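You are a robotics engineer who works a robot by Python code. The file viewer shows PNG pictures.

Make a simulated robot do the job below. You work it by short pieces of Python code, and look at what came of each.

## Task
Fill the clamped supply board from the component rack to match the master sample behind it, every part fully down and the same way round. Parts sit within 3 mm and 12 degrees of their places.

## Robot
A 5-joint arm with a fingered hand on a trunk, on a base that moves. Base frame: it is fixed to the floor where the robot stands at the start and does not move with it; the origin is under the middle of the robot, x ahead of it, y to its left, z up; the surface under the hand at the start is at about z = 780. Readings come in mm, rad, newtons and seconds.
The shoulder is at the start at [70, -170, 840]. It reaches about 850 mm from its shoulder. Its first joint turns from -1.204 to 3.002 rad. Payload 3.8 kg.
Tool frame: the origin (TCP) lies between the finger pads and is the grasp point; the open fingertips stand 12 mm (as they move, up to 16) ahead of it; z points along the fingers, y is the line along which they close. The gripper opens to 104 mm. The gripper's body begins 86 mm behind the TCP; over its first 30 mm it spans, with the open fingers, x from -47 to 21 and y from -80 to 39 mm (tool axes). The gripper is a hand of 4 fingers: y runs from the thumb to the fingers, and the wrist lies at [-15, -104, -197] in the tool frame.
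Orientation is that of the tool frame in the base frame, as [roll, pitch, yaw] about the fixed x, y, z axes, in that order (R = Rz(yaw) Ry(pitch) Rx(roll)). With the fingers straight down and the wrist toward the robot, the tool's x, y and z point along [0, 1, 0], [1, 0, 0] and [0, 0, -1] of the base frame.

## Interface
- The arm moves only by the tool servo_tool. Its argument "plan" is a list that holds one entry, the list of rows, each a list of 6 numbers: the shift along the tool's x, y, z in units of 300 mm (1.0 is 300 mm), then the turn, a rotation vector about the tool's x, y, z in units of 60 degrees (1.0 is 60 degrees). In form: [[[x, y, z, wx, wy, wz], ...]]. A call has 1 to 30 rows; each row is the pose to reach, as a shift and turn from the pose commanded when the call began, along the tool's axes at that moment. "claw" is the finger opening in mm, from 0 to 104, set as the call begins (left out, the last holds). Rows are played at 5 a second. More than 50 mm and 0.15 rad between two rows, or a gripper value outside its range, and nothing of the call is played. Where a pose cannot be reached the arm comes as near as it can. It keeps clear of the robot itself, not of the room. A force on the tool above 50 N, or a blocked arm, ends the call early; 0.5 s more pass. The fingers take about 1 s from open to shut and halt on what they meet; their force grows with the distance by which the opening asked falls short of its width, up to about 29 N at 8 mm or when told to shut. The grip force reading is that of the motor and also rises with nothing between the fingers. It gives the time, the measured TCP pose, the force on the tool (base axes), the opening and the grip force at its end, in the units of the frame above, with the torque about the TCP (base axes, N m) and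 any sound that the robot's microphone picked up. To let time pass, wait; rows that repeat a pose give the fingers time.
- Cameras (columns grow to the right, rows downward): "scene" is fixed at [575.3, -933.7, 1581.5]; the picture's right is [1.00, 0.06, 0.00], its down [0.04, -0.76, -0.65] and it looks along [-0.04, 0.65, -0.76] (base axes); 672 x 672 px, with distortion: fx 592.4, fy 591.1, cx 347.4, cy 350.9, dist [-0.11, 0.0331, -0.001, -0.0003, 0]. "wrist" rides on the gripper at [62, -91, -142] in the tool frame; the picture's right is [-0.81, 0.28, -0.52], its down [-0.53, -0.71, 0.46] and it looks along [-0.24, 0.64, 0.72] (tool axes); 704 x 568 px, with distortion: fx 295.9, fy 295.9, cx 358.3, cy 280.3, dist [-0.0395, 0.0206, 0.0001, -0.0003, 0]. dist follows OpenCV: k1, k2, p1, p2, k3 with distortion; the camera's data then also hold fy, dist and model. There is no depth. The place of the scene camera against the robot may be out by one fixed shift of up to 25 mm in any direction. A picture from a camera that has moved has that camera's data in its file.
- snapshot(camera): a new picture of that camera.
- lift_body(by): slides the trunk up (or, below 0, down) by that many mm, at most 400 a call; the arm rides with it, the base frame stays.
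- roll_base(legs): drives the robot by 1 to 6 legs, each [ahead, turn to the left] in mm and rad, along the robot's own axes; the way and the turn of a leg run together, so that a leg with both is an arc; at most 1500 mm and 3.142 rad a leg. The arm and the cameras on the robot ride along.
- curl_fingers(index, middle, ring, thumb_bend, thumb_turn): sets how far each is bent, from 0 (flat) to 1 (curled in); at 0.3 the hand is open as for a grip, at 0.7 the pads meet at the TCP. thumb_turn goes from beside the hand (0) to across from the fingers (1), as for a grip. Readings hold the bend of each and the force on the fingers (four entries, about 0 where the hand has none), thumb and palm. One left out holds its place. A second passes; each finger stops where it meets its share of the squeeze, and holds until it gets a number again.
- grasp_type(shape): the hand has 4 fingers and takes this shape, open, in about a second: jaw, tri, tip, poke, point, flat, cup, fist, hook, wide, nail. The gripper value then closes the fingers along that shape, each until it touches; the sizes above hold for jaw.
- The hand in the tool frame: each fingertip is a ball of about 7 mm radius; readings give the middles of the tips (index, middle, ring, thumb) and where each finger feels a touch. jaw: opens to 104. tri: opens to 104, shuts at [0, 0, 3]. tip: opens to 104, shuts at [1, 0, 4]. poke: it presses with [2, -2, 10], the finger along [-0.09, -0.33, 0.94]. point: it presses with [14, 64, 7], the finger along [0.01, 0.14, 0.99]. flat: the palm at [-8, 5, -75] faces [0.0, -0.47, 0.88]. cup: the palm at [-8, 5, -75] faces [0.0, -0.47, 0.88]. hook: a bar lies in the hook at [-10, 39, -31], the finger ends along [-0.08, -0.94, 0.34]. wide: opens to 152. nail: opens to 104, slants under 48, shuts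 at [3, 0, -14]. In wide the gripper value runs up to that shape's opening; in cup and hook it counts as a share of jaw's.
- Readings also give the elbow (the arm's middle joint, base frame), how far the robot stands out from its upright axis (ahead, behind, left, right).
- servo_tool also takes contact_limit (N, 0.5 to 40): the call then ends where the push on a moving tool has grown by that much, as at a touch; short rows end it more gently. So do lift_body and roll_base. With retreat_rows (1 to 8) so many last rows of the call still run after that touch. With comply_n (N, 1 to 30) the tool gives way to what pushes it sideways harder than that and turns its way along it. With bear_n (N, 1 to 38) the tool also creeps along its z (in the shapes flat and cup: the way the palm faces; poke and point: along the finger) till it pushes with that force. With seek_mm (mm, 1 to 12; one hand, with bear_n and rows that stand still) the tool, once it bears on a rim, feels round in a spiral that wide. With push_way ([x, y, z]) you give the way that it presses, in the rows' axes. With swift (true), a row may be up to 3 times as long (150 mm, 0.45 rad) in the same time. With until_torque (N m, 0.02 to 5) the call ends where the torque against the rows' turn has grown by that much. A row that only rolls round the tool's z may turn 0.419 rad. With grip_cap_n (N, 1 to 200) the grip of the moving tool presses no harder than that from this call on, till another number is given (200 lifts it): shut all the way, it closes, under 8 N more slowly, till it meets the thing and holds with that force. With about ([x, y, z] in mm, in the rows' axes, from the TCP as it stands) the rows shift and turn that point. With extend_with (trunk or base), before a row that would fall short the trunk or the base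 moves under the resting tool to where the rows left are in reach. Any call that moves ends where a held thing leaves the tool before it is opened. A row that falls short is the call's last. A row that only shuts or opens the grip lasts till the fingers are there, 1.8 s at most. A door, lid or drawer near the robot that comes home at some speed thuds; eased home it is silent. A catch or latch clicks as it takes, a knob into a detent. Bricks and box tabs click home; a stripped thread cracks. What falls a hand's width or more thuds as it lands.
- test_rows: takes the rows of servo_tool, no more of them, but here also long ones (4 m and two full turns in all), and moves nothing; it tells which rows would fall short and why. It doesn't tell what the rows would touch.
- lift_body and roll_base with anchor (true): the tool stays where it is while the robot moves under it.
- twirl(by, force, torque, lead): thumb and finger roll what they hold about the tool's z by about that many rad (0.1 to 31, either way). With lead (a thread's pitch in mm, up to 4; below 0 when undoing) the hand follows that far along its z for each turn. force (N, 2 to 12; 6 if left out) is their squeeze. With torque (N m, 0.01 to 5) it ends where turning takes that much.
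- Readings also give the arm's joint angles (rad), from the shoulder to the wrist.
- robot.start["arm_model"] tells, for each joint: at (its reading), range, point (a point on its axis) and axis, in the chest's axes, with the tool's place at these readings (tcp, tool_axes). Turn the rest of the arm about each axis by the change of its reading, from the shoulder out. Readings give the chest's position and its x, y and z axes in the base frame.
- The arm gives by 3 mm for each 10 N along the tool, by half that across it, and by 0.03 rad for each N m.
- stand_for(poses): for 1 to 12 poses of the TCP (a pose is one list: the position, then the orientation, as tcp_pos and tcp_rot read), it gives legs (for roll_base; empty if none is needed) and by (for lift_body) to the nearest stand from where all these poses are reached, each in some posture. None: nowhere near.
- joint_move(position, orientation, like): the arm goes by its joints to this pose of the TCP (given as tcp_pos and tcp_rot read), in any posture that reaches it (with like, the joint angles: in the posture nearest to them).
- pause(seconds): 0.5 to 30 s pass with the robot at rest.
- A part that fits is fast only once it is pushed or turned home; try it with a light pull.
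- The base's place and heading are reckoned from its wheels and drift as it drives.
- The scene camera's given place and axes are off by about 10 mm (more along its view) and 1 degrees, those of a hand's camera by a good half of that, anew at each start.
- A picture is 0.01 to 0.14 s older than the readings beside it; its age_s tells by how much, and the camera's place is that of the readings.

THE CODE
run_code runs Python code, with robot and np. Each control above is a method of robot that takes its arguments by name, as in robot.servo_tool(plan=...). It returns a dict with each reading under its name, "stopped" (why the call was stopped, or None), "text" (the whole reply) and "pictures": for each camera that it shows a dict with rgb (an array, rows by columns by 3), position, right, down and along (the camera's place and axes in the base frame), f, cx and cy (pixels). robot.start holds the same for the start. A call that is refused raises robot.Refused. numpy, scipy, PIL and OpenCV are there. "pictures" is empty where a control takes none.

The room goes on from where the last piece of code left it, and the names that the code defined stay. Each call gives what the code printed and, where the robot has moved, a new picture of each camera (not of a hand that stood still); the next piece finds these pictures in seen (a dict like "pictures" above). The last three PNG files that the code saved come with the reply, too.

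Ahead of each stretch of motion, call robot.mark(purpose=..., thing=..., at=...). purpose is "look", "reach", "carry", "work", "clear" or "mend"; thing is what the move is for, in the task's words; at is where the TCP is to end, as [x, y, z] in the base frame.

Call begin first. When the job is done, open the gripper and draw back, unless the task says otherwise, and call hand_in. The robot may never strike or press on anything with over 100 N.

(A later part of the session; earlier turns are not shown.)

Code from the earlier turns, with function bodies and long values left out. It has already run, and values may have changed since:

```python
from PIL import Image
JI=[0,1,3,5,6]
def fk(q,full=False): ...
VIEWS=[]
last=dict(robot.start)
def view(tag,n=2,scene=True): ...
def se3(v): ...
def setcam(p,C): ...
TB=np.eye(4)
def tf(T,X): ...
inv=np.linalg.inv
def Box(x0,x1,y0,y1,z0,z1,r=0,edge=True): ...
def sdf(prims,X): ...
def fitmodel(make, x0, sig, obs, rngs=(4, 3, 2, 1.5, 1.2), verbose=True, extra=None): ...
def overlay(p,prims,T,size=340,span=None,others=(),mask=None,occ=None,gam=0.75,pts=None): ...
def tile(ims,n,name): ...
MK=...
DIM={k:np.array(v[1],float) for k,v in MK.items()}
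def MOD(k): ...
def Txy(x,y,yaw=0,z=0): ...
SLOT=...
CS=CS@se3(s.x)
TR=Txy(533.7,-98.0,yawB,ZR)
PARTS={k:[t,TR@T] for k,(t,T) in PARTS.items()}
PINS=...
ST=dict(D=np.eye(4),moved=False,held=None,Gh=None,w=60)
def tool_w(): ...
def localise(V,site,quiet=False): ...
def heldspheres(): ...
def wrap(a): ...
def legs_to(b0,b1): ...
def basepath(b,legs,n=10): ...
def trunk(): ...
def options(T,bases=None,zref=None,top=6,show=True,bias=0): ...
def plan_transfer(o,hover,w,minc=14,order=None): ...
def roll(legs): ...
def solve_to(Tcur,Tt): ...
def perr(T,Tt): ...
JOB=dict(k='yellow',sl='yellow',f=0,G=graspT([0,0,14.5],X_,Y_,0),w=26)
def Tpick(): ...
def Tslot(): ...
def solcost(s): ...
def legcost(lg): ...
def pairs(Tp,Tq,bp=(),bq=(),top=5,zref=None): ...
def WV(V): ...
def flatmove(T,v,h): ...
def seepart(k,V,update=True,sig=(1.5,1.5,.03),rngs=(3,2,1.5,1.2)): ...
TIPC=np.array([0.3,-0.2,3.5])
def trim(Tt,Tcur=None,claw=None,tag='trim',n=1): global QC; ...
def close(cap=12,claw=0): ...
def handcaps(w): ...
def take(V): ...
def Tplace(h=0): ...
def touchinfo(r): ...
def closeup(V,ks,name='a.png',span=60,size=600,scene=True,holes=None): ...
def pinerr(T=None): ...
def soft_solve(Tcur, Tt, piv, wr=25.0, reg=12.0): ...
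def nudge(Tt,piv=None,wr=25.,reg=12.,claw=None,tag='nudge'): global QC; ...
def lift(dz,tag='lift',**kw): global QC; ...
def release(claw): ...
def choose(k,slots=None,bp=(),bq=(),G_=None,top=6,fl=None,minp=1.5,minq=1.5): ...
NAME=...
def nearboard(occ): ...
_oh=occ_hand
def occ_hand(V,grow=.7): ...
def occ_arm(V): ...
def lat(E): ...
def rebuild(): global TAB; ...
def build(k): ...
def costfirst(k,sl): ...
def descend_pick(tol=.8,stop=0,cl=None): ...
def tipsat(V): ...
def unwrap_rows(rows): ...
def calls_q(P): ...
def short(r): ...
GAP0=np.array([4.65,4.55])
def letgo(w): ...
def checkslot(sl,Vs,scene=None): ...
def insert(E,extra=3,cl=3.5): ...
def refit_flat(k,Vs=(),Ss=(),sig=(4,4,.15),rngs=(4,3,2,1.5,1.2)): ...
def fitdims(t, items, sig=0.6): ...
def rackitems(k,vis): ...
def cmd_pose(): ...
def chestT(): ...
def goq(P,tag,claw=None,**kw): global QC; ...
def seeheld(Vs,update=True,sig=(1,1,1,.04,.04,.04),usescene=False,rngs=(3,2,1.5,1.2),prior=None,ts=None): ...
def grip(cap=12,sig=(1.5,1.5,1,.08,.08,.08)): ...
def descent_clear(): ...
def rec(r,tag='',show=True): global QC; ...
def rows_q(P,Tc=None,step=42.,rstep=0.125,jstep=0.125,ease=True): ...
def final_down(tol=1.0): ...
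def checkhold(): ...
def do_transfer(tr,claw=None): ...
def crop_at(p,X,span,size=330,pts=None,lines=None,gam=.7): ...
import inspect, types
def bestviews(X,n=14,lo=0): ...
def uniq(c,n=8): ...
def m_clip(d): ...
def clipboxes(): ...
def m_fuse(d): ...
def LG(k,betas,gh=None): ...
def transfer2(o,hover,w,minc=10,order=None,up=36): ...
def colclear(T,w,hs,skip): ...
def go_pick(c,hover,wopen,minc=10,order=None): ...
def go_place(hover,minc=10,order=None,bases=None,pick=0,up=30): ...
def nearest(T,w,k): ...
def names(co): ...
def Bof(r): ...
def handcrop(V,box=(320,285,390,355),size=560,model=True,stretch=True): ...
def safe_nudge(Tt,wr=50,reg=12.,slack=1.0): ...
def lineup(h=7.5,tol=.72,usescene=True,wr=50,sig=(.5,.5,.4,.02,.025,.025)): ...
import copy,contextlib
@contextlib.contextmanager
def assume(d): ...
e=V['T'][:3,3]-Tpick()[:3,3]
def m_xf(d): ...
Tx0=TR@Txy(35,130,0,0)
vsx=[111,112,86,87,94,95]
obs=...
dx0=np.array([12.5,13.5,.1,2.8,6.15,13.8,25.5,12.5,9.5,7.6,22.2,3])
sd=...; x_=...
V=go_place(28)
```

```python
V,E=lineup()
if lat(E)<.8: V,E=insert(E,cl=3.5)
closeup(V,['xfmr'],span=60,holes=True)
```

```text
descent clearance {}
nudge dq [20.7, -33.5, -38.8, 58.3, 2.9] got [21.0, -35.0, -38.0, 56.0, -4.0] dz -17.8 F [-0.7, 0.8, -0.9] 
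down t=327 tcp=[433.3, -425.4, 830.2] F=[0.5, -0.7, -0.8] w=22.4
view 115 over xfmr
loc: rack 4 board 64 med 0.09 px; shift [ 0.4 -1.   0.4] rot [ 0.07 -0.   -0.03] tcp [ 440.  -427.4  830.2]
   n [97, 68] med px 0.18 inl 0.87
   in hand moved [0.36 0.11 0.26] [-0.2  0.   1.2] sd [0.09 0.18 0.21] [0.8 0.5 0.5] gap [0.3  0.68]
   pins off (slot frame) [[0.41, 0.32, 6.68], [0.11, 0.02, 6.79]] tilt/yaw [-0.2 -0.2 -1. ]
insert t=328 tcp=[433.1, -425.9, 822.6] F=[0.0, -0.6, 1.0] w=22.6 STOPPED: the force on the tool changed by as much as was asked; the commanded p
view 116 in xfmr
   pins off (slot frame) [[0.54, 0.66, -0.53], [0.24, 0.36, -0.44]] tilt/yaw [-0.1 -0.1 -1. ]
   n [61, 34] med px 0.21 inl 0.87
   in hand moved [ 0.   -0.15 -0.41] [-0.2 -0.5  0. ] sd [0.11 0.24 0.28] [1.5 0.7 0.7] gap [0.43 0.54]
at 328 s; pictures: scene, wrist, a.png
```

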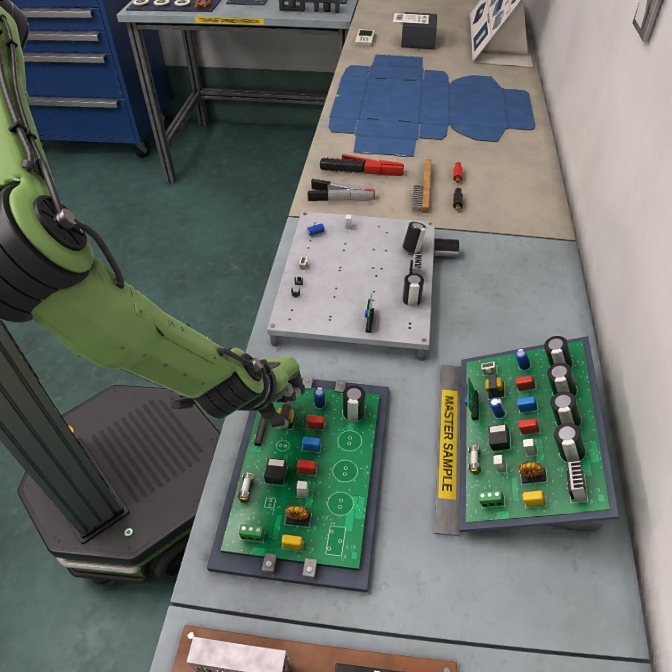

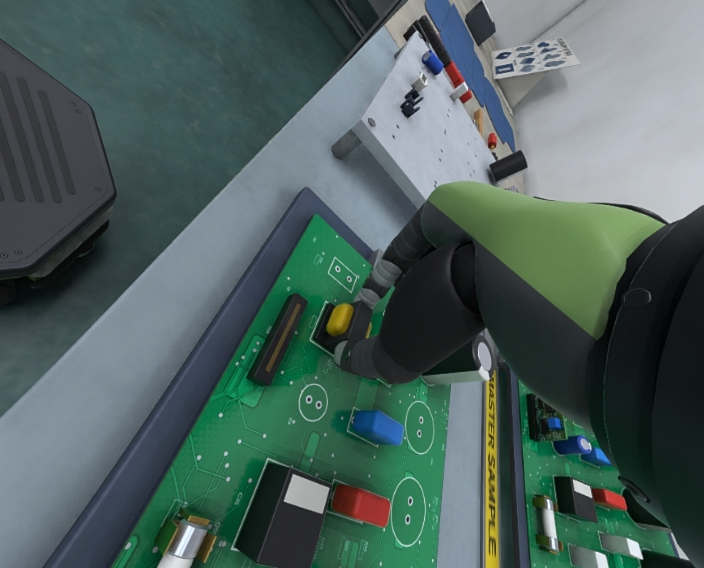

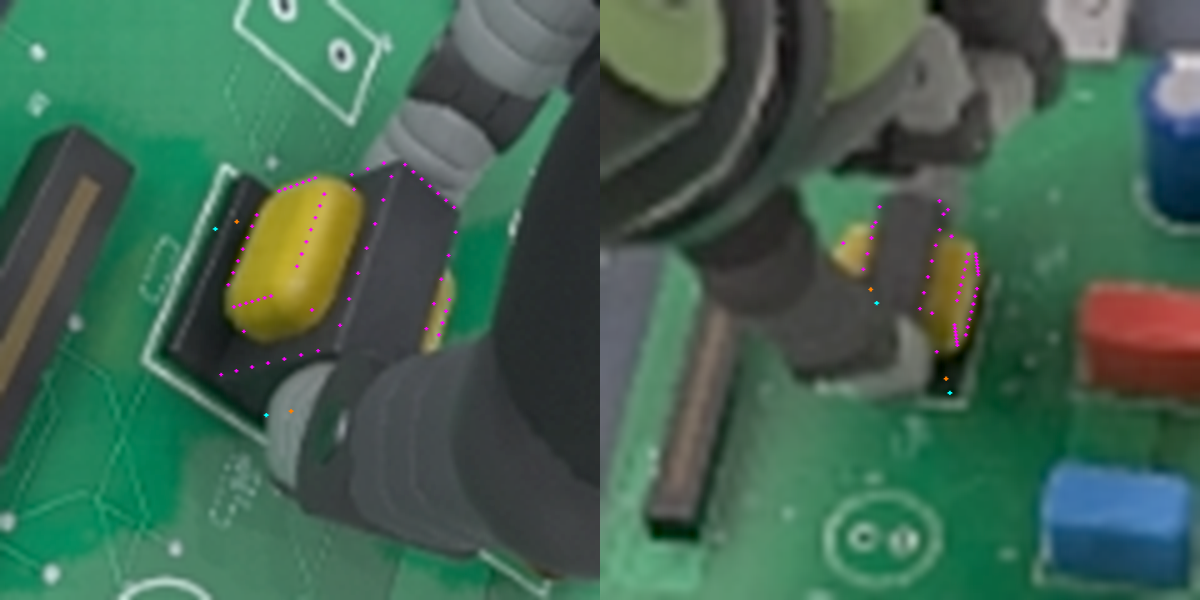

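```python
V=letgo(37)
print(MOD('blue'))
Xb=tf(PARTS['blue1'][1],[0,0,14]); cb_=uniq(bestviews(Xb,12),8)
ims=[overlay(WV(VIEWS[i]),MOD('blue'),PARTS['blue1'][1],330,pts=tf(PARTS['blue1'][1],[(a_,b_,z_) for a_,b_ in PINS['blue'] for z_ in(0,-5)]),span=int(296*26/d)) for d,i in cb_]
tile(ims,4,'a.png'); tile([crop_at(WV(VIEWS[i]),Xb,int(296*26/d),330) for d,i in cb_],4,'b.png'); print(cb_)
```

```text
open t=330 tcp=[432.8, -426.0, 823.5] F=[0.6, 0.2, 0.0] w=35.6 EX {'mean force': [0.3, 0.15, 0.52]}
view 117 released xfmr
xfmr vs master place: mm [-0.   0.4 -0.2] deg [ 0.6 -0.6 -0.5] sd [0.1 0.2 0.2]
[{'t': 'cyl', 'c': array([ 0.  ,  0.  , 15.98]), 'ax': 2, 'R': np.float64(8.845702551493012), 'L': np.float64(15.977384506452067), 'r': 1.0, 'edge': True}, {'t': 'line', 'P': array([[ 5.52,  0.  , 32.15],
       [ 5.25,  1.71, 32.15],
       [ 4.47,  3.25, 32.15],
       [ 3.25,  4.47, 32.15],
       [ 1.71,  5.25, 32.15],
       [ 0.  ,  5.52, 32.15],
       [-1.71,  5.25, 32.15],
       [-3.25,  4.47, 32.15],
       [-4.47,  3.25, 32.15],
       [-5.25,  1.71, 32.15],
       [-5.52,  0.  , 32.15],
       [-5.25, -1.71, 32.15],
       [-4.47, -3.25, 32.15],
       [-3.25, -4.47, 32.15],
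       [-1.71, -5.25, 32.15],
       [-0.  , -5.52, 32.15],
       [ 1.71, -5.25, 32.15],
       [ 3.25, -4.47, 32.15],
       [ 4.47, -3.25, 32.15],
       [ 5.25, -1.71, 32.15]]), 'D': array([[-0.  ,  1.  ,  0.  ],
       [-0.31,  0.95,  0.  ],
       [-0.59,  0.81,  0.  ],
       [-0.81,  0.59,  0.  ],
       [-0.95,  0.31,  0.  ],
       [-1.  ,  0.  ,  0.  ],
       [-0.95, -0.31,  0.  ],
       [-0.81, -0.59,  0.  ],
       [-0.59, -0.81,  0.  ],
       [-0.31, -0.95,  0.  ],
       [-0.  , -1.  ,  0.  ],
       [ 0.31, -0.95,  0.  ],
       [ 0.59, -0.81,  0.  ],
       [ 0.81, -0.59,  0.  ],
       [ 0.95, -0.31,  0.  ],
       [ 1.  , -0.  ,  0.  ],
       [ 0.95,  0.31,  0.  ],
       [ 0.81,  0.59,  0.  ],
       [ 0.59,  0.81,  0.  ],
       [ 0.31,  0.95,  0.  ]]), 'n': array([0., 0., 1.]), 'edge': True}, {'t': 'line', 'P': array([[ 7.57,  4.95,  4.59],
       [ 7.57,  4.95,  6.66],
       [ 7.57,  4.95,  8.73],
       [ 7.57,  4.95, 10.8 ],
       [ 7.57,  4.95, 12.87],
       [ 7.57,  4.95, 14.94],
       [ 7.57,  4.95, 17.01],
       [ 7.57,  4.95, 19.08],
       [ 7.57,  4.95, 21.15],
       [ 7.57,  4.95, 23.22],
       [ 7.57,  4.95, 25.29],
       [ 7.57,  4.95, 27.36]]), 'D': array([[0., 0., 1.],
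       [0., 0., 1.],
       [0., 0., 1.],
       [0., 0., 1.],
       [0., 0., 1.],
       [0., 0., 1.],
       [0., 0., 1.],
       [0., 0., 1.],
       [0., 0., 1.],
       [0., 0., 1.],
       [0., 0., 1.],
       [0., 0., 1.]]), 'n': array([0.86, 0.56, 0.  ]), 'edge': True}, {'t': 'line', 'P': array([[ 7.57, -4.95,  4.59],
       [ 7.57, -4.95,  6.66],
       [ 7.57, -4.95,  8.73],
       [ 7.57, -4.95, 10.8 ],
       [ 7.57, -4.95, 12.87],
       [ 7.57, -4.95, 14.94],
       [ 7.57, -4.95, 17.01],
       [ 7.57, -4.95, 19.08],
       [ 7.57, -4.95, 21.15],
       [ 7.57, -4.95, 23.22],
       [ 7.57, -4.95, 25.29],
       [ 7.57, -4.95, 27.36]]), 'D': array([[0., 0., 1.],
       [0., 0., 1.],
       [0., 0., 1.],
       [0., 0., 1.],
       [0., 0., 1.],
       [0., 0., 1.],
       [0., 0., 1.],
       [0., 0., 1.],
       [0., 0., 1.],
       [0., 0., 1.],
       [0., 0., 1.],
       [0., 0., 1.]]), 'n': array([ 0.86, -0.56,  0.  ]), 'edge': True}, {'t': 'line', 'P': array([[ 6.62,  3.71, 32.15],
       [ 6.83,  3.82, 32.15],
       [ 7.04,  3.94, 32.15],
       [ 7.25,  4.06, 32.15]]), 'D': array([[0.87, 0.49, 0.  ],
       [0.87, 0.49, 0.  ],
       [0.87, 0.49, 0.  ],
       [0.87, 0.49, 0.  ]]), 'n': array([0., 0., 1.]), 'edge': True}, {'t': 'line', 'P': array([[ 6.62, -3.71, 32.15],
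       [ 6.83, -3.82, 32.15],
       [ 7.04, -3.94, 32.15],
       [ 7.25, -4.06, 32.15]]), 'D': array([[ 0.87, -0.49,  0.  ],
       [ 0.87, -0.49,  0.  ],
       [ 0.87, -0.49,  0.  ],
       [ 0.87, -0.49,  0.  ]]), 'n': array([0., 0., 1.]), 'edge': True}]
[(155, 113), (156, 112), (170, 49), (170, 48), (195, 47), (206, 111), (230, 57), (230, 56), (243, 79), (244, 78), (249, 55), (257, 88)]
[(np.float64(155.99163517031488), 113), (np.float64(170.0446674664353), 49), (np.float64(195.18939665874478), 47), (np.float64(206.73216558908248), 111), (np.float64(230.7376944832253), 57), (np.float64(243.97389636407632), 79), (np.float64(249.47391615762788), 55), (np.float64(257.82738231043237), 88)]
at 330 s; pictures: scene, wrist, a.png, b.png
```

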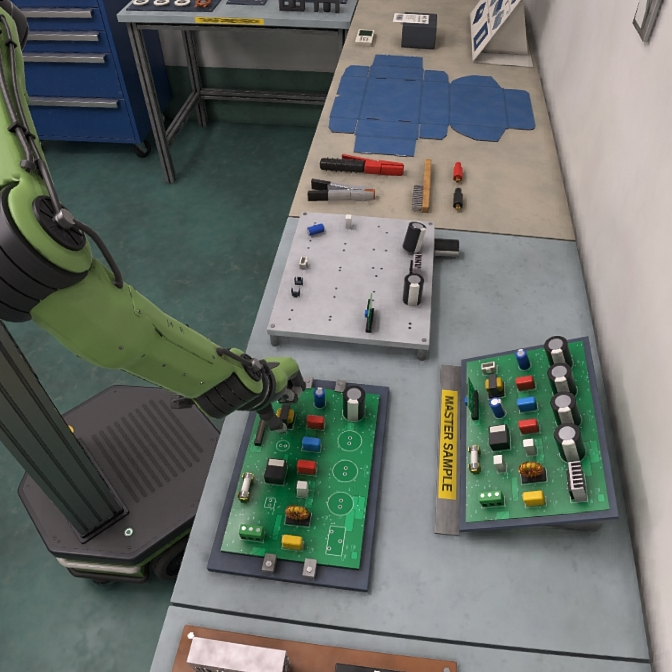

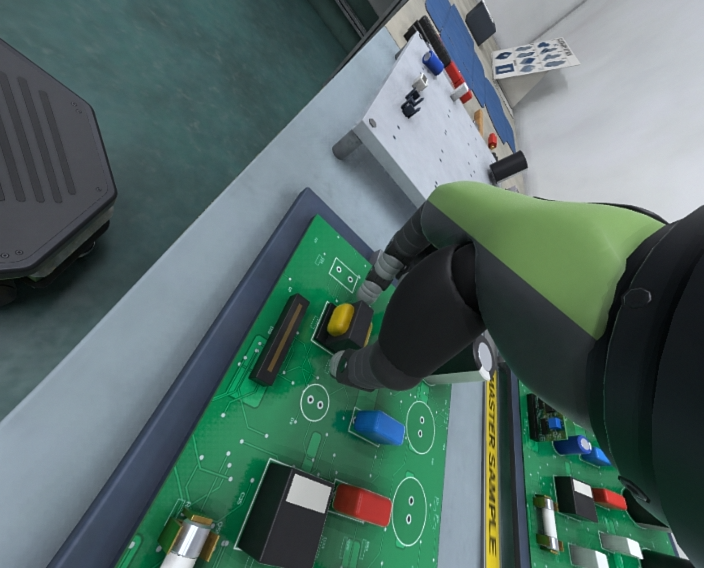

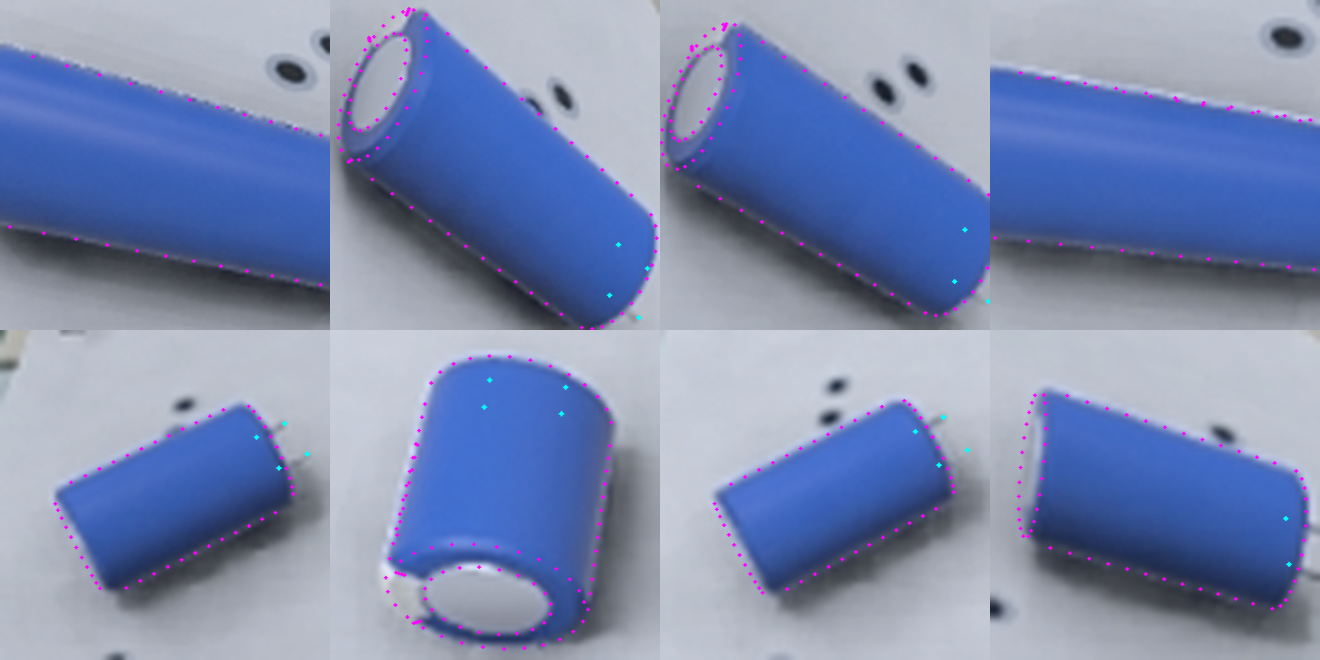

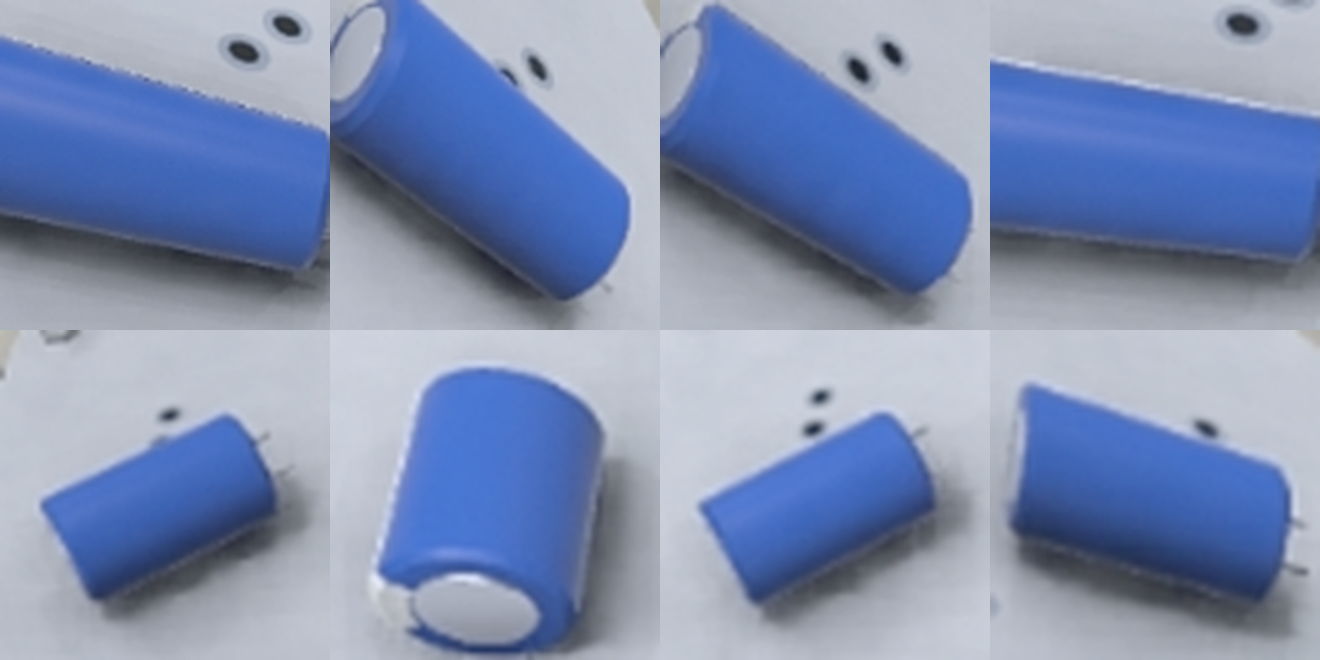

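```python
ch=choose('blue1',['blueB'],G_=LG('blue1',(32,35,38))+[(n+('h24',),G,w) for n,G,w in LG('blue1',(32,35,38),24.5)],top=6)
c=ch[0]; Tq=TB@SLOT['blueB'][1]@c['G']
for k in('bluef','redA','relay','xfmr','socket'): print(k,nearest(Tq,15,k),nearest(Tq,24,k))
V=go_pick(ch[0],36,32); seepart('blue1',V,False); closeup(V,['blue1'],span=70)
```

```text
0 c13.4 ('L', -1, 38, 'h24') blueB f0 clr rack 7.0 / bluef 4.8 | [ -60. -237.] h72 [-0.57  0.69  1.73 -0.09 -0.46] z1350 -> [ -60. -237.] h36 [-0.77  1.    1.26  0.46  1.81] z1351
1 c14.3 ('L', -1, 35, 'h24') blueB f0 clr rack 6.4 / bluef 4.9 | [ -60. -237.] h69 [-0.56  0.72  1.84 -0.16 -0.5 ] z1315 -> [ -60. -237.] h30 [-0.81  1.16  1.48  0.29  1.85] z1314
2 c14.4 ('L', -1, 32, 'h24') blueB f0 clr rack 5.8 / bluef 5.0 | [ -60. -237.] h69 [-0.52  0.62  1.73 -0.05 -0.62] z1341 -> [ -60. -237.] h33 [-0.81  1.09  1.43  0.27  1.79] z1339
3 c14.6 ('L', -1, 38) blueB f0 clr rack 7.0 / bluef 3.0 | [ -60. -237.] h72 [-0.57  0.7   1.73 -0.09 -0.45] z1347 -> [ -60. -237.] h36 [-0.77  1.    1.26  0.46  1.81] z1348
4 c15.5 ('L', -1, 35) blueB f0 clr rack 6.4 / bluef 3.1 | [ -60. -237.] h72 [-0.52  0.61  1.61  0.01 -0.58] z1374 -> [ -60. -237.] h39 [-0.76  0.94  1.19  0.45  1.75] z1373
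5 c15.6 ('L', -1, 32) blueB f0 clr rack 5.8 / bluef 3.3 | [ -60. -237.] h69 [-0.52  0.63  1.73 -0.06 -0.62] z1338 -> [ -60. -237.] h33 [-0.81  1.09  1.43  0.27  1.79] z1337
bluef (7.3, array([ 2., 22., -5.]), np.str_('i')) (4.8, array([ 1., 23., -2.]), np.str_('i'))
redA (6.1, array([-29.,  24., -33.]), np.str_('h')) (6.1, array([-29.,  24., -33.]), np.str_('h'))
relay (10.1, array([-28.,  10., -34.]), np.str_('h')) (10.1, array([-28.,  10., -34.]), np.str_('h'))
xfmr (24.4, array([ 0., 14.,  4.]), np.str_('i')) (25.8, array([ 0., 19.,  4.]), np.str_('i'))
socket (16.9, array([  0., -16.,   3.]), np.str_('t')) (13.6, array([  0., -20.,   3.]), np.str_('t'))
transfer: trunk +46 to 1400, hover 50, order ba, clear (24.7, 'conn', 23) rows 9 max tcp z 888
lift t=331 tcp=[432.4, -426.6, 867.6] F=[0.6, 0.1, -0.2] w=35.6
roll t=333 tcp=[468.5, -187.0, 869.5] F=[-0.3, 0.0, -0.6] w=35.6
arm t=335 tcp=[429.2, 0.9, 889.3] F=[-0.2, 0.2, -0.4] w=30.5
view 118 hover blue1
loc: rack 13 board 0 med 0.09 px; shift [-4.2  6.8  0.1] rot [ 0.09 -0.06  0.7 ] tcp [430.6   6.  889.2]
err mm [-0.98  3.   51.71] deg [ 0.1  -0.05 -0.21]
blue1 seen off by [0.25 0.04] -0.8 deg sd [0.1  0.12]
at 335 s; pictures: scene, wrist, a.png
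```

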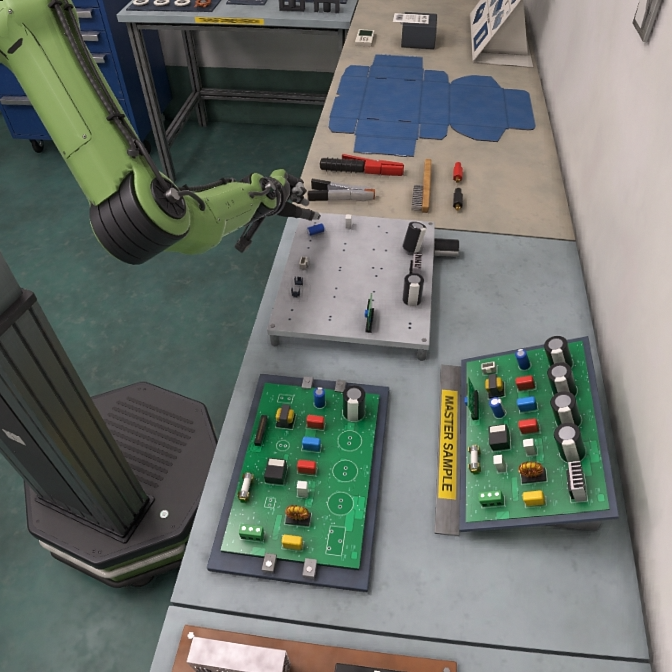

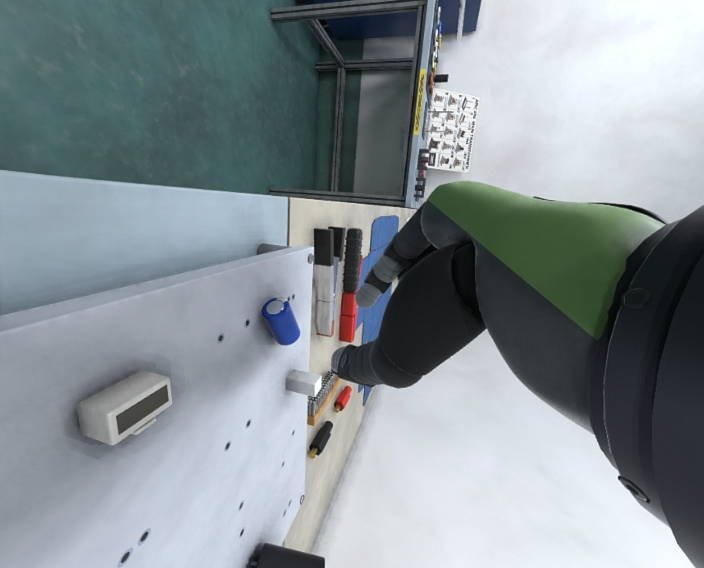

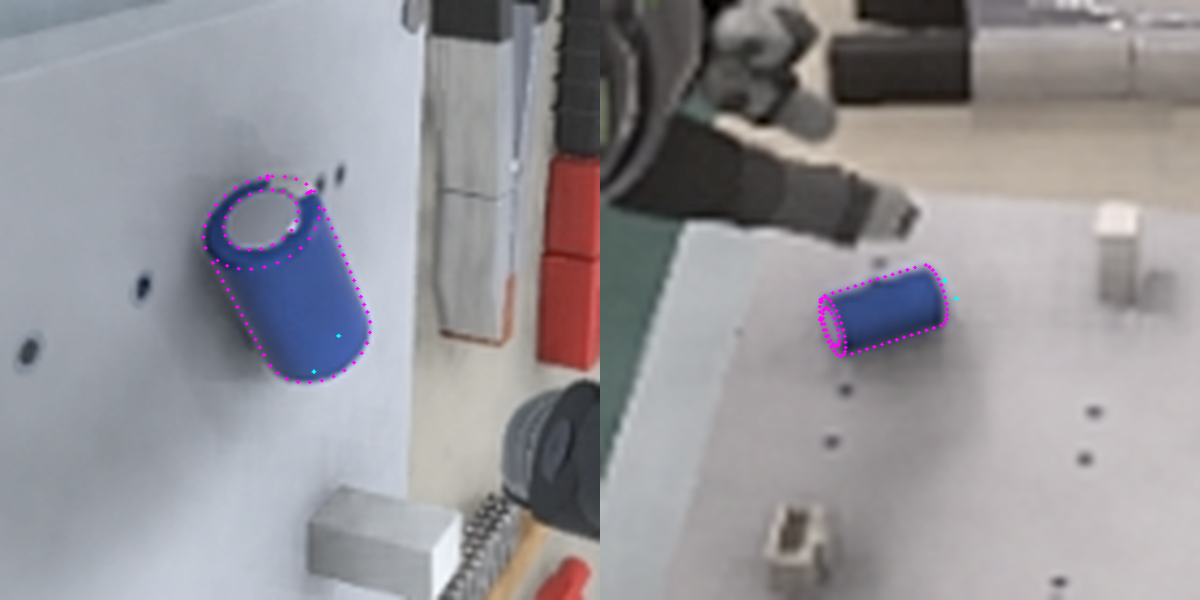

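```python
cc=colclear(Tpick(),32,np.arange(0,55,5),['blue1']); print({k:round(float(v),1) for k,v in cc.items() if v<25}); assert min(cc.values())>4
V=descend_pick(stop=0,cl=3); closeup(V,['blue1'],span=60)
```

```text
{'table': 20.0, 'rack': 7.3}
nudge dq [-5.5, 4.8, -7.3, 11.9, 3.0] got [-4.0, 0.0, -8.0, 13.0, 2.0] dz -50.0 F [-0.2, 0.9, 0.5] 
down t=339 tcp=[429.4, -2.6, 836.2] F=[-0.1, 0.5, 1.3] w=30.5
view 119 at blue1
loc: rack 5 board 0 med 0.21 px; shift [ 0.7 -0.   0.5] rot [-0.01 -0.02 -0.08] tcp [431.8   2.9 836.4]
err mm [ 0.19 -0.14 -1.12] deg [-0.04  0.01 -0.25]
   tips in part frame [[21.8, 4.7, 23.5], [-24.0, -3.6, 24.5]] above rack [7.9 8.4] ff [0.0, 0.0, 0.0, 0.0, 0.4, 0.0]
at 339 s; pictures: scene, wrist, a.png
```

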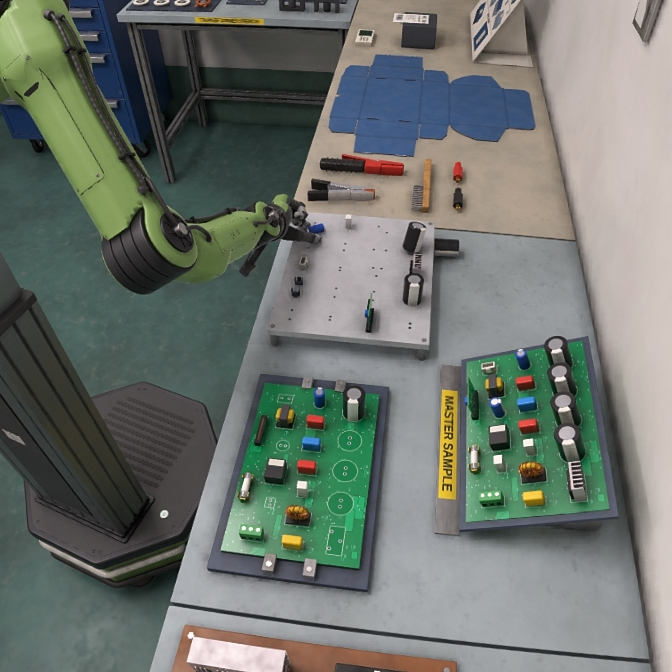

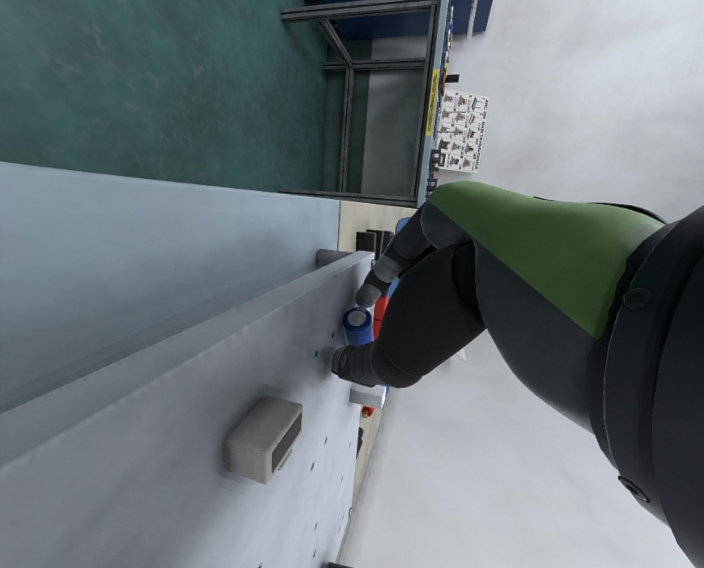

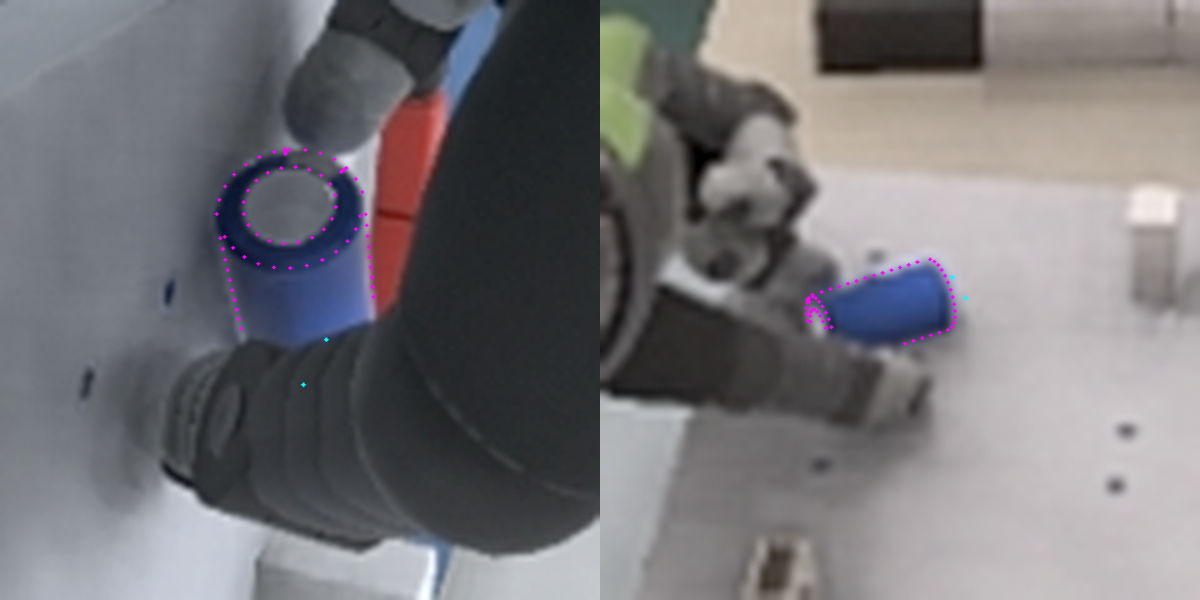

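```python
JOB['ts']=1.5
V=grip(12,sig=(1.5,1.5,1,.08,.08,.15)); closeup(V,['blue1'],span=50); print(last['touch'])
```

```text
close t=341 tcp=[429.3, -2.6, 836.1] F=[0.4, 0.9, 1.3] w=14.8 EX {'mean force': [-0.14, 0.02, 0.51]}
   tips [0.9, 13.4, 4.8] [0.0, -13.6, 2.2] ff [12.3, 0.1, 0.0, 0.0, 11.4, 0.0] bend [0.65, 0.96, 0.99, 0.64, 1.0]
view 120 grip blue1
   n [52, 38] med px 0.30 inl 0.81
   in hand moved [ 0.17 -0.89 -0.61] [ 0.5  1.4 -0.3] sd [0.2  0.39 0.51] [1.5 1.3 1.6] gap [ 1.02 -0.71]
   tips in part frame [[13.7, 4.6, 24.0], [-12.5, -1.9, 25.5]] above rack [6.7 9. ] ff [12.3, 0.1, 0.0, 0.0, 11.4, 0.0]
[[1.4, 9.3, 3.8], None, None, [0.5, -9.6, 2.0]]
at 341 s; pictures: scene, wrist, a.png
```

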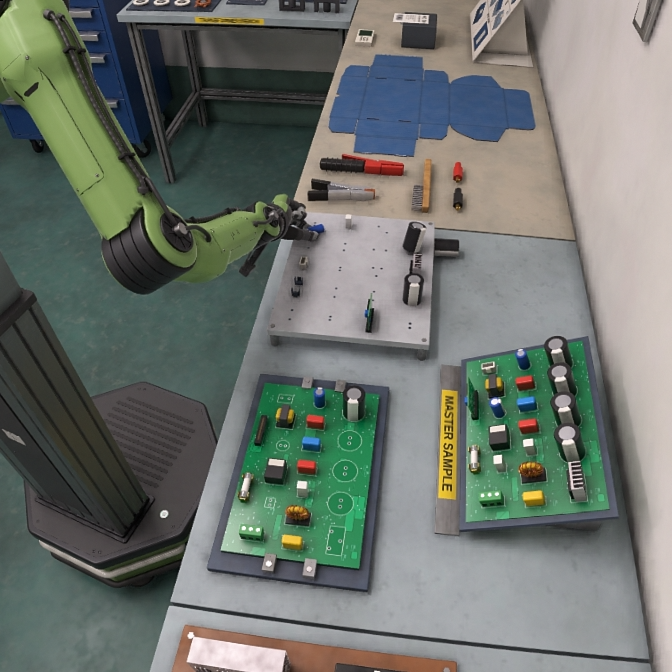

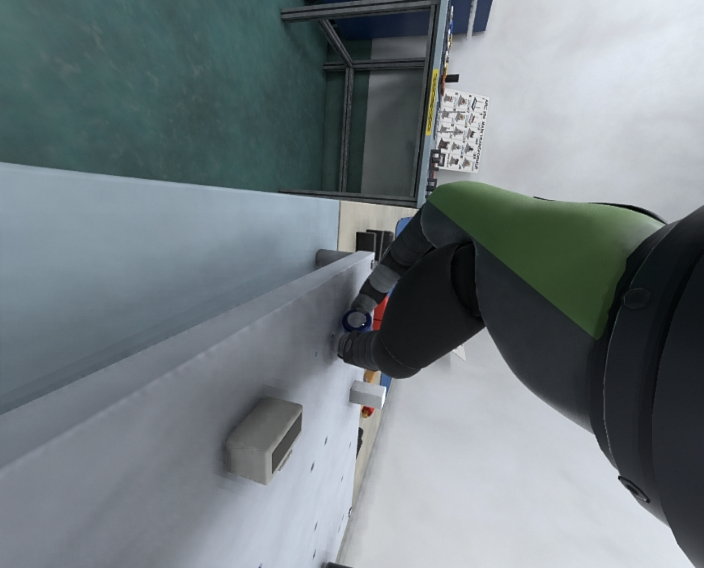

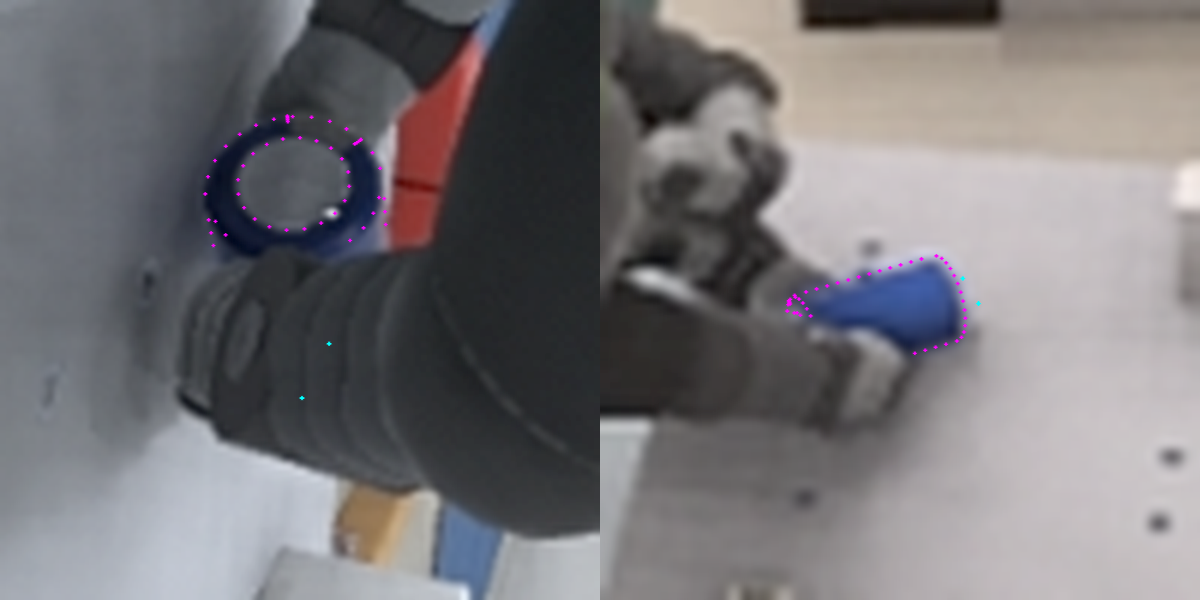

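```python
def go_place(hover,minc=10,order=None,bases=None,pick=0,up=30,mid=False):
    op=options(Tplace(),bases,top=2); o=op[pick]; w=max(0,last['gripper_width']); tr=transfer2(o,hover,w,minc,order,up); MID.clear()
    if tr['down']:
        cc=colclear(Tplace(),w,np.arange(hover,hover+120,10),[JOB['k']]); print('   column',{k:round(float(v),1) for k,v in cc.items() if v<25}); assert min(cc.values())>minc
    robot.mark(purpose='carry',thing=NAME[JOB['k']],at=Tplace()[:3,3].round().tolist())
    def look(tag):
        if mid:
            Vm=view('mid '+tag); Vm['T']=tool_w(); MID.append(Vm)
    if abs(tr['zt']-trunk())>4:
        if lift(tr['zt']-trunk())['stopped']: raise RuntimeError('lift stopped')
    checkhold(); look('lifted')
    def rl():
        roll(tr['o']['legs'])
        if last['stopped']: raise RuntimeError('roll stopped')
    if tr['od']=='ba': rl(); look('turned')
    goq(tr['P'],'arm'); checkhold()
    if tr['od']=='ab': look('swung'); rl()
    if tr['down']: look('high'); lift(o['z']+hover-trunk(),'lower'); checkhold()
    V=view('hover slot '+JOB['sl']); localise(V,'board'); return V
MID=[]
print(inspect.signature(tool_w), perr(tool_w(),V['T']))
V=go_place(30,mid=True); closeup(V,['blue1'],span=50,holes=True)
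tile([crop_at(setcam(m['s'],CS),tf(m['T']@inv(ST['Gh']),[0,0,14]),24,400) for m in MID],len(MID),'b.png'); print(last['fingertips'],last['finger forces'])
```

```text
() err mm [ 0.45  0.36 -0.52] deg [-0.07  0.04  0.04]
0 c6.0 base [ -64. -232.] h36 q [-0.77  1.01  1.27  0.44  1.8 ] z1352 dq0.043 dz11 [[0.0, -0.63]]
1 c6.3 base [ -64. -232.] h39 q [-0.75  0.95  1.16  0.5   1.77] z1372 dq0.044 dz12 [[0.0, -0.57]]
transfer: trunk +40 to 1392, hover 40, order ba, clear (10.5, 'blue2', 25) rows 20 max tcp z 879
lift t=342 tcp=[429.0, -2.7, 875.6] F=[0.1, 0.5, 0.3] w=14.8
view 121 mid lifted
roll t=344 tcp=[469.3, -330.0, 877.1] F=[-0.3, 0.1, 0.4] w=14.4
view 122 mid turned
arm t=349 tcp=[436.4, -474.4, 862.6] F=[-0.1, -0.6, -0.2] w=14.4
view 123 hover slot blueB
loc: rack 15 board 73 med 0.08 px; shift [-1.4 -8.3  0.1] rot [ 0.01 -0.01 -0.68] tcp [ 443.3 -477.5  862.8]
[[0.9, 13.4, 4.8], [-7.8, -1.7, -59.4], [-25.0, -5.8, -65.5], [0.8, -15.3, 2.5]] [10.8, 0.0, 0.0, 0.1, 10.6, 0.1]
at 349 s; pictures: scene, wrist, a.png, b.png
```

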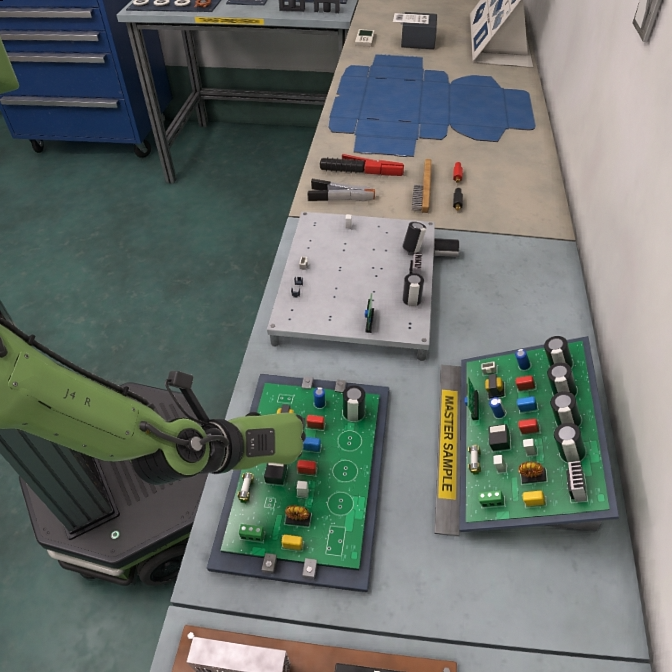

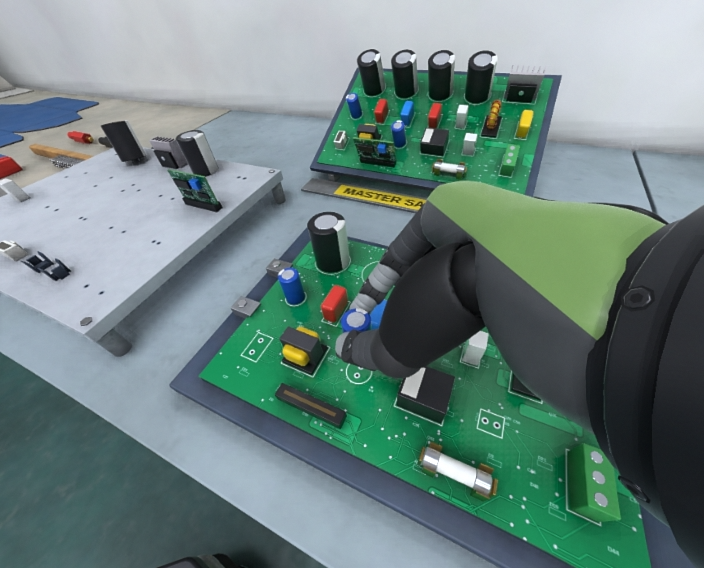

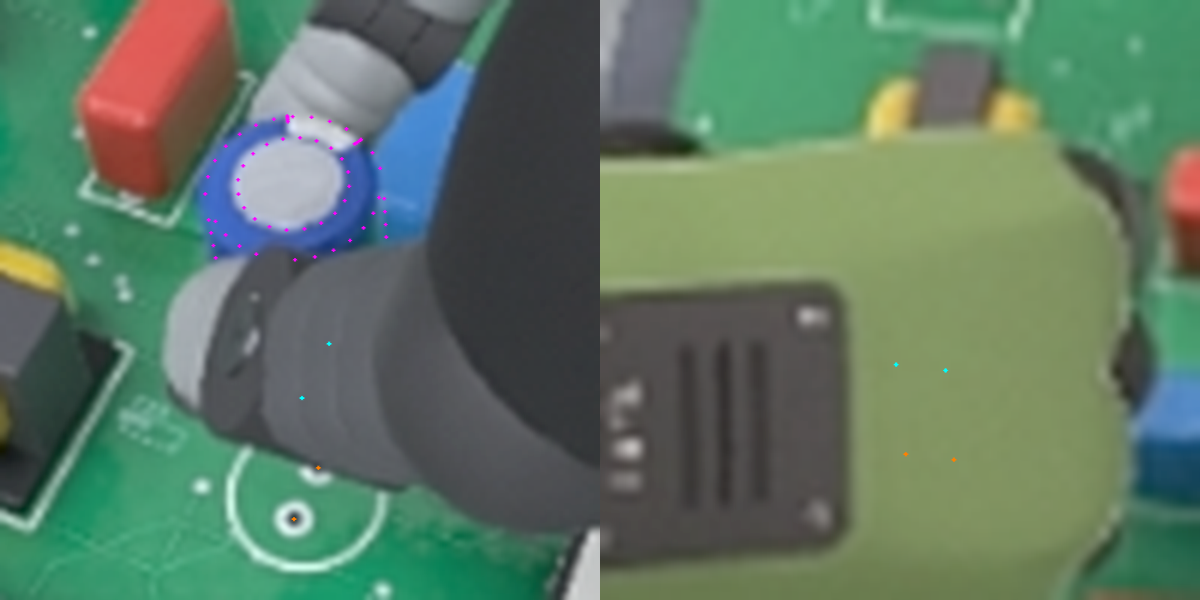

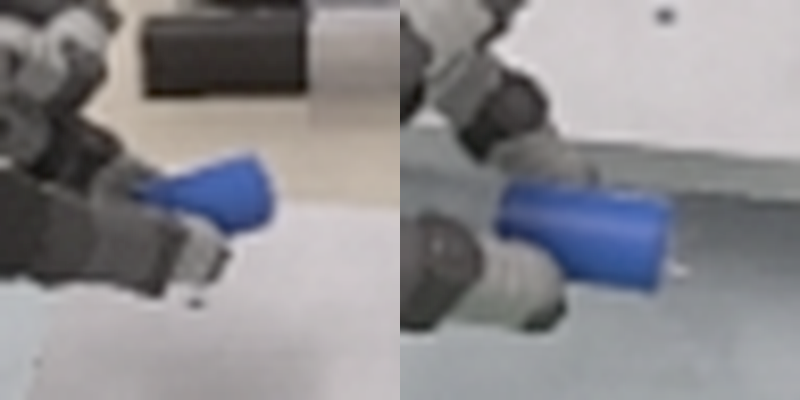

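```python
def fitheld(Vw,Vs,sig=(1,1,1,.06,.06,.06),free=2.,prior=None,update=True,rngs=(3,2,1.5,1.2,1.2),ts=None,rfree=.004):
    k=ST['held']; t=PARTS[k][0]; pr=MOD(t); G=inv(ST['Gh'] if prior is None else prior); C=Txy(*TIPC[:2],0,TIPC[2]); obs=[]
    for V_ in Vw: obs.append(dict(p=WV(V_),occ=_oh(V_,.7)))
    for V_ in Vs: obs.append(dict(p=setcam(V_['s'],CS),occ=occ_arm(V_),rs=.8))
    mv=lambda x:C@se3(x[:6])@inv(C)@G
    def mk(x):
        Ts=[V_['T']@mv(x) for V_ in Vw]
        for i,V_ in enumerate(Vs):
            D=np.eye(4); D[:3,3]=x[6+3*i:9+3*i]; Ts.append(D@V_['T']@mv(x))
        return pr,Ts
    ft=np.array(Vw[-1]['r']['fingertips'])[[0,3]]; gap=lambda x:sdf(pr,tf(inv(mv(x)),ft))-GAP0
    extra=lambda x:np.array([(gap(x)[0]-gap(x)[1])/2/(ts or JOB.get('ts',1))])
    fr=np.repeat(np.broadcast_to(free,len(Vs)),3)
    x,sd,_=fitmodel(mk,np.zeros(6+3*len(Vs)),np.r_[sig,fr],obs,rngs,True,extra)
    print('   moved',x[:3].round(2),np.degrees(x[3:6]).round(1),'sd',sd[:3].round(2),np.degrees(sd[3:6]).round(1),'gap',gap(x).round(2),'view shifts',x[6:].round(1))
    if update: ST['Gh']=inv(mv(x)); PARTS[k][1]=ST['T']@mv(x)
    return x,mk,obs
for V_ in [VIEWS[120]]+MID+[V]: fitheld([V_],[],sig=(1,1,1,.005,.005,.06),update=False)
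tile([handcrop(V_,(335,298,380,343),330,False) for V_ in [VIEWS[120]]+MID+[V]],4,'a.png')
keepT=ST['T'].copy(); keepST=copy.deepcopy(ST)
x,mk,obs_=fitheld(MID+[V],MID,free=(1.,3.),update=False)
tile([overlay(o_['p'],MOD('blue'),T_,400,occ=o_['occ'],pts=tf(T_,[(a_,b_,-5) for a_,b_ in PINS['blue']])) for o_,T_ in list(zip(obs_,mk(x)[1]))[2:]],3,'b.png')
```

```text
n [53] med px 0.27 inl 0.74
   moved [-0.08  0.11  0.14] [-0.  -0.  -0.3] sd [0.27 0.46 0.64] [0.3 0.3 1.4] gap [ 0.9 -0.6] view shifts []
   n [53] med px 0.19 inl 0.75
   moved [-0.03  0.12  0.26] [-0.  -0.   1.6] sd [0.26 0.46 0.65] [0.3 0.3 1.2] gap [ 0.91 -0.6 ] view shifts []
   n [54] med px 0.24 inl 0.81
   moved [-0.    0.09  0.28] [-0.  -0.   0.8] sd [0.26 0.45 0.64] [0.3 0.3 1.4] gap [ 0.92 -0.62] view shifts []
   n [59] med px 0.25 inl 0.71
   moved [ 0.44 -0.21  0.3 ] [-0.   0.   3.1] sd [0.26 0.45 0.64] [0.3 0.3 1. ] gap [1.21 0.77] view shifts []
   n [54, 54, 54, 35, 30] med px 0.22 inl 0.83
   moved [0.03 0.08 0.16] [-0.9 -0.6  1.5] sd [0.21 0.41 0.54] [0.9 0.8 0.7] gap [0.95 1.07] view shifts [-0.3  0.   0.1 -1.5  2.5  2. ]
at 349 s; pictures: a.png, b.png
```

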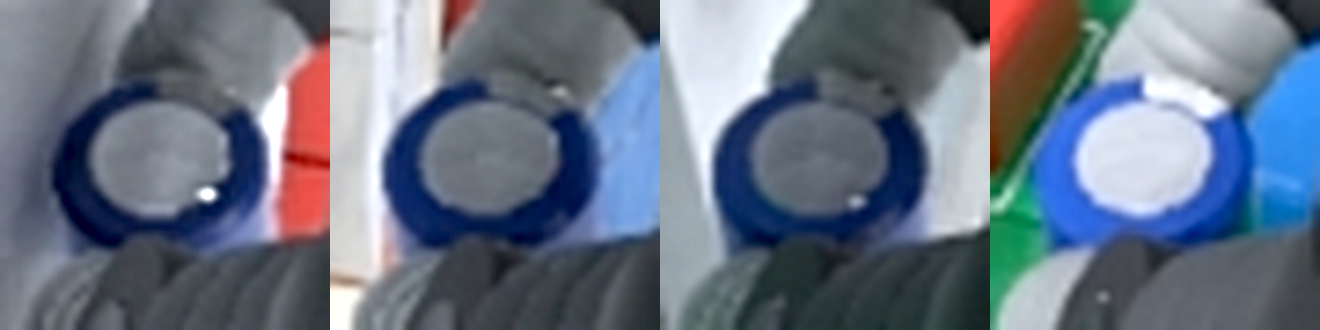

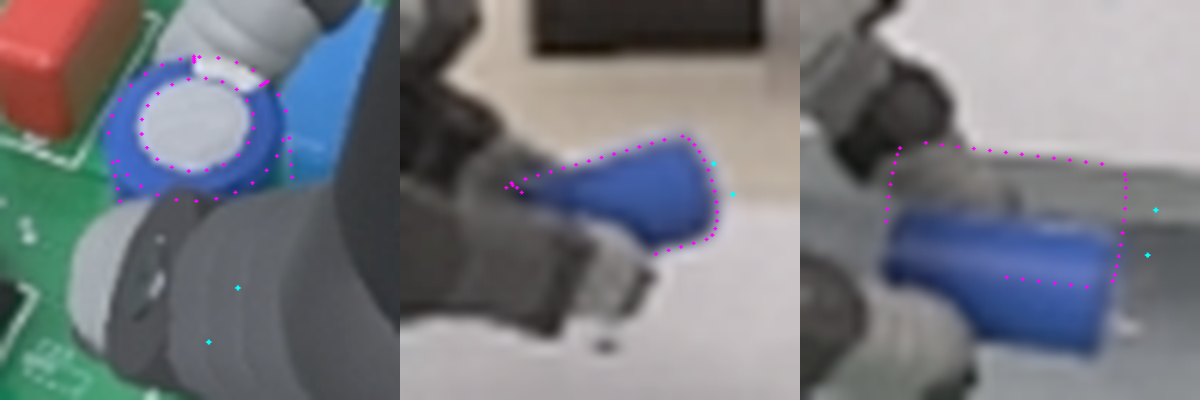

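```python
qof=lambda V_:np.array(V_['r']['joint angles'])[JI]
MID[1]['T']=V['T']@inv(fk(qof(V)))@fk(qof(MID[1]))
x,mk,obs_=fitheld([VIEWS[120]]+MID,[VIEWS[120]]+MID,free=(.5,1.,2.),update=True)
tile([overlay(o_['p'],MOD('blue'),T_,400,occ=o_['occ'],pts=tf(T_,[(a_,b_,-5) for a_,b_ in PINS['blue']])) for o_,T_ in list(zip(obs_,mk(x)[1]))[3:]],3,'b.png')
E=pinerr(V['T'])
V8=view('hover again',n=8); V8.update({k:v for k,v in V.items() if k not in('w','s','r','tag')})
x,mk,obs_=fitheld([V8],[],sig=(.6,.6,.3,.01,.01,.05),update=True,ts=2); E=pinerr(V['T'])
Image.fromarray(handcrop(V8,(330,295,385,350),660)).save('a.png'); descent_clear()
```

```text
n [53, 53, 52, 38, 34, 35] med px 0.23 inl 0.86
   moved [ 0.12 -0.12 -0.22] [-1.1 -0.2  1.6] sd [0.17 0.34 0.44] [0.9 0.8 0.9] gap [ 1.18 -0.87] view shifts [-0.2 -0.1 -0.1 -0.1  0.1  0.1 -1.7  0.1 -0.3]
   pins off (slot frame) [[1.53, -2.53, 35.51], [1.52, -2.82, 35.49]] tilt/yaw [-0.1  0.2 -2.2]
view 124 hover again
   n [58] med px 0.19 inl 0.72
   moved [ 0.43 -0.25  0.11] [-0.1 -0.1  1.7] sd [0.14 0.22 0.27] [0.5 0.5 1. ] gap [1.4  0.58] view shifts []
   pins off (slot frame) [[0.7, -2.16, 35.77], [0.69, -2.64, 35.62]] tilt/yaw [-0.3  1.1 -3.6]
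   descent clearance {'relay': 11.2, 'redA': 7.2, 'bluef': 5.0}
at 349 s; pictures: b.png, a.png
```

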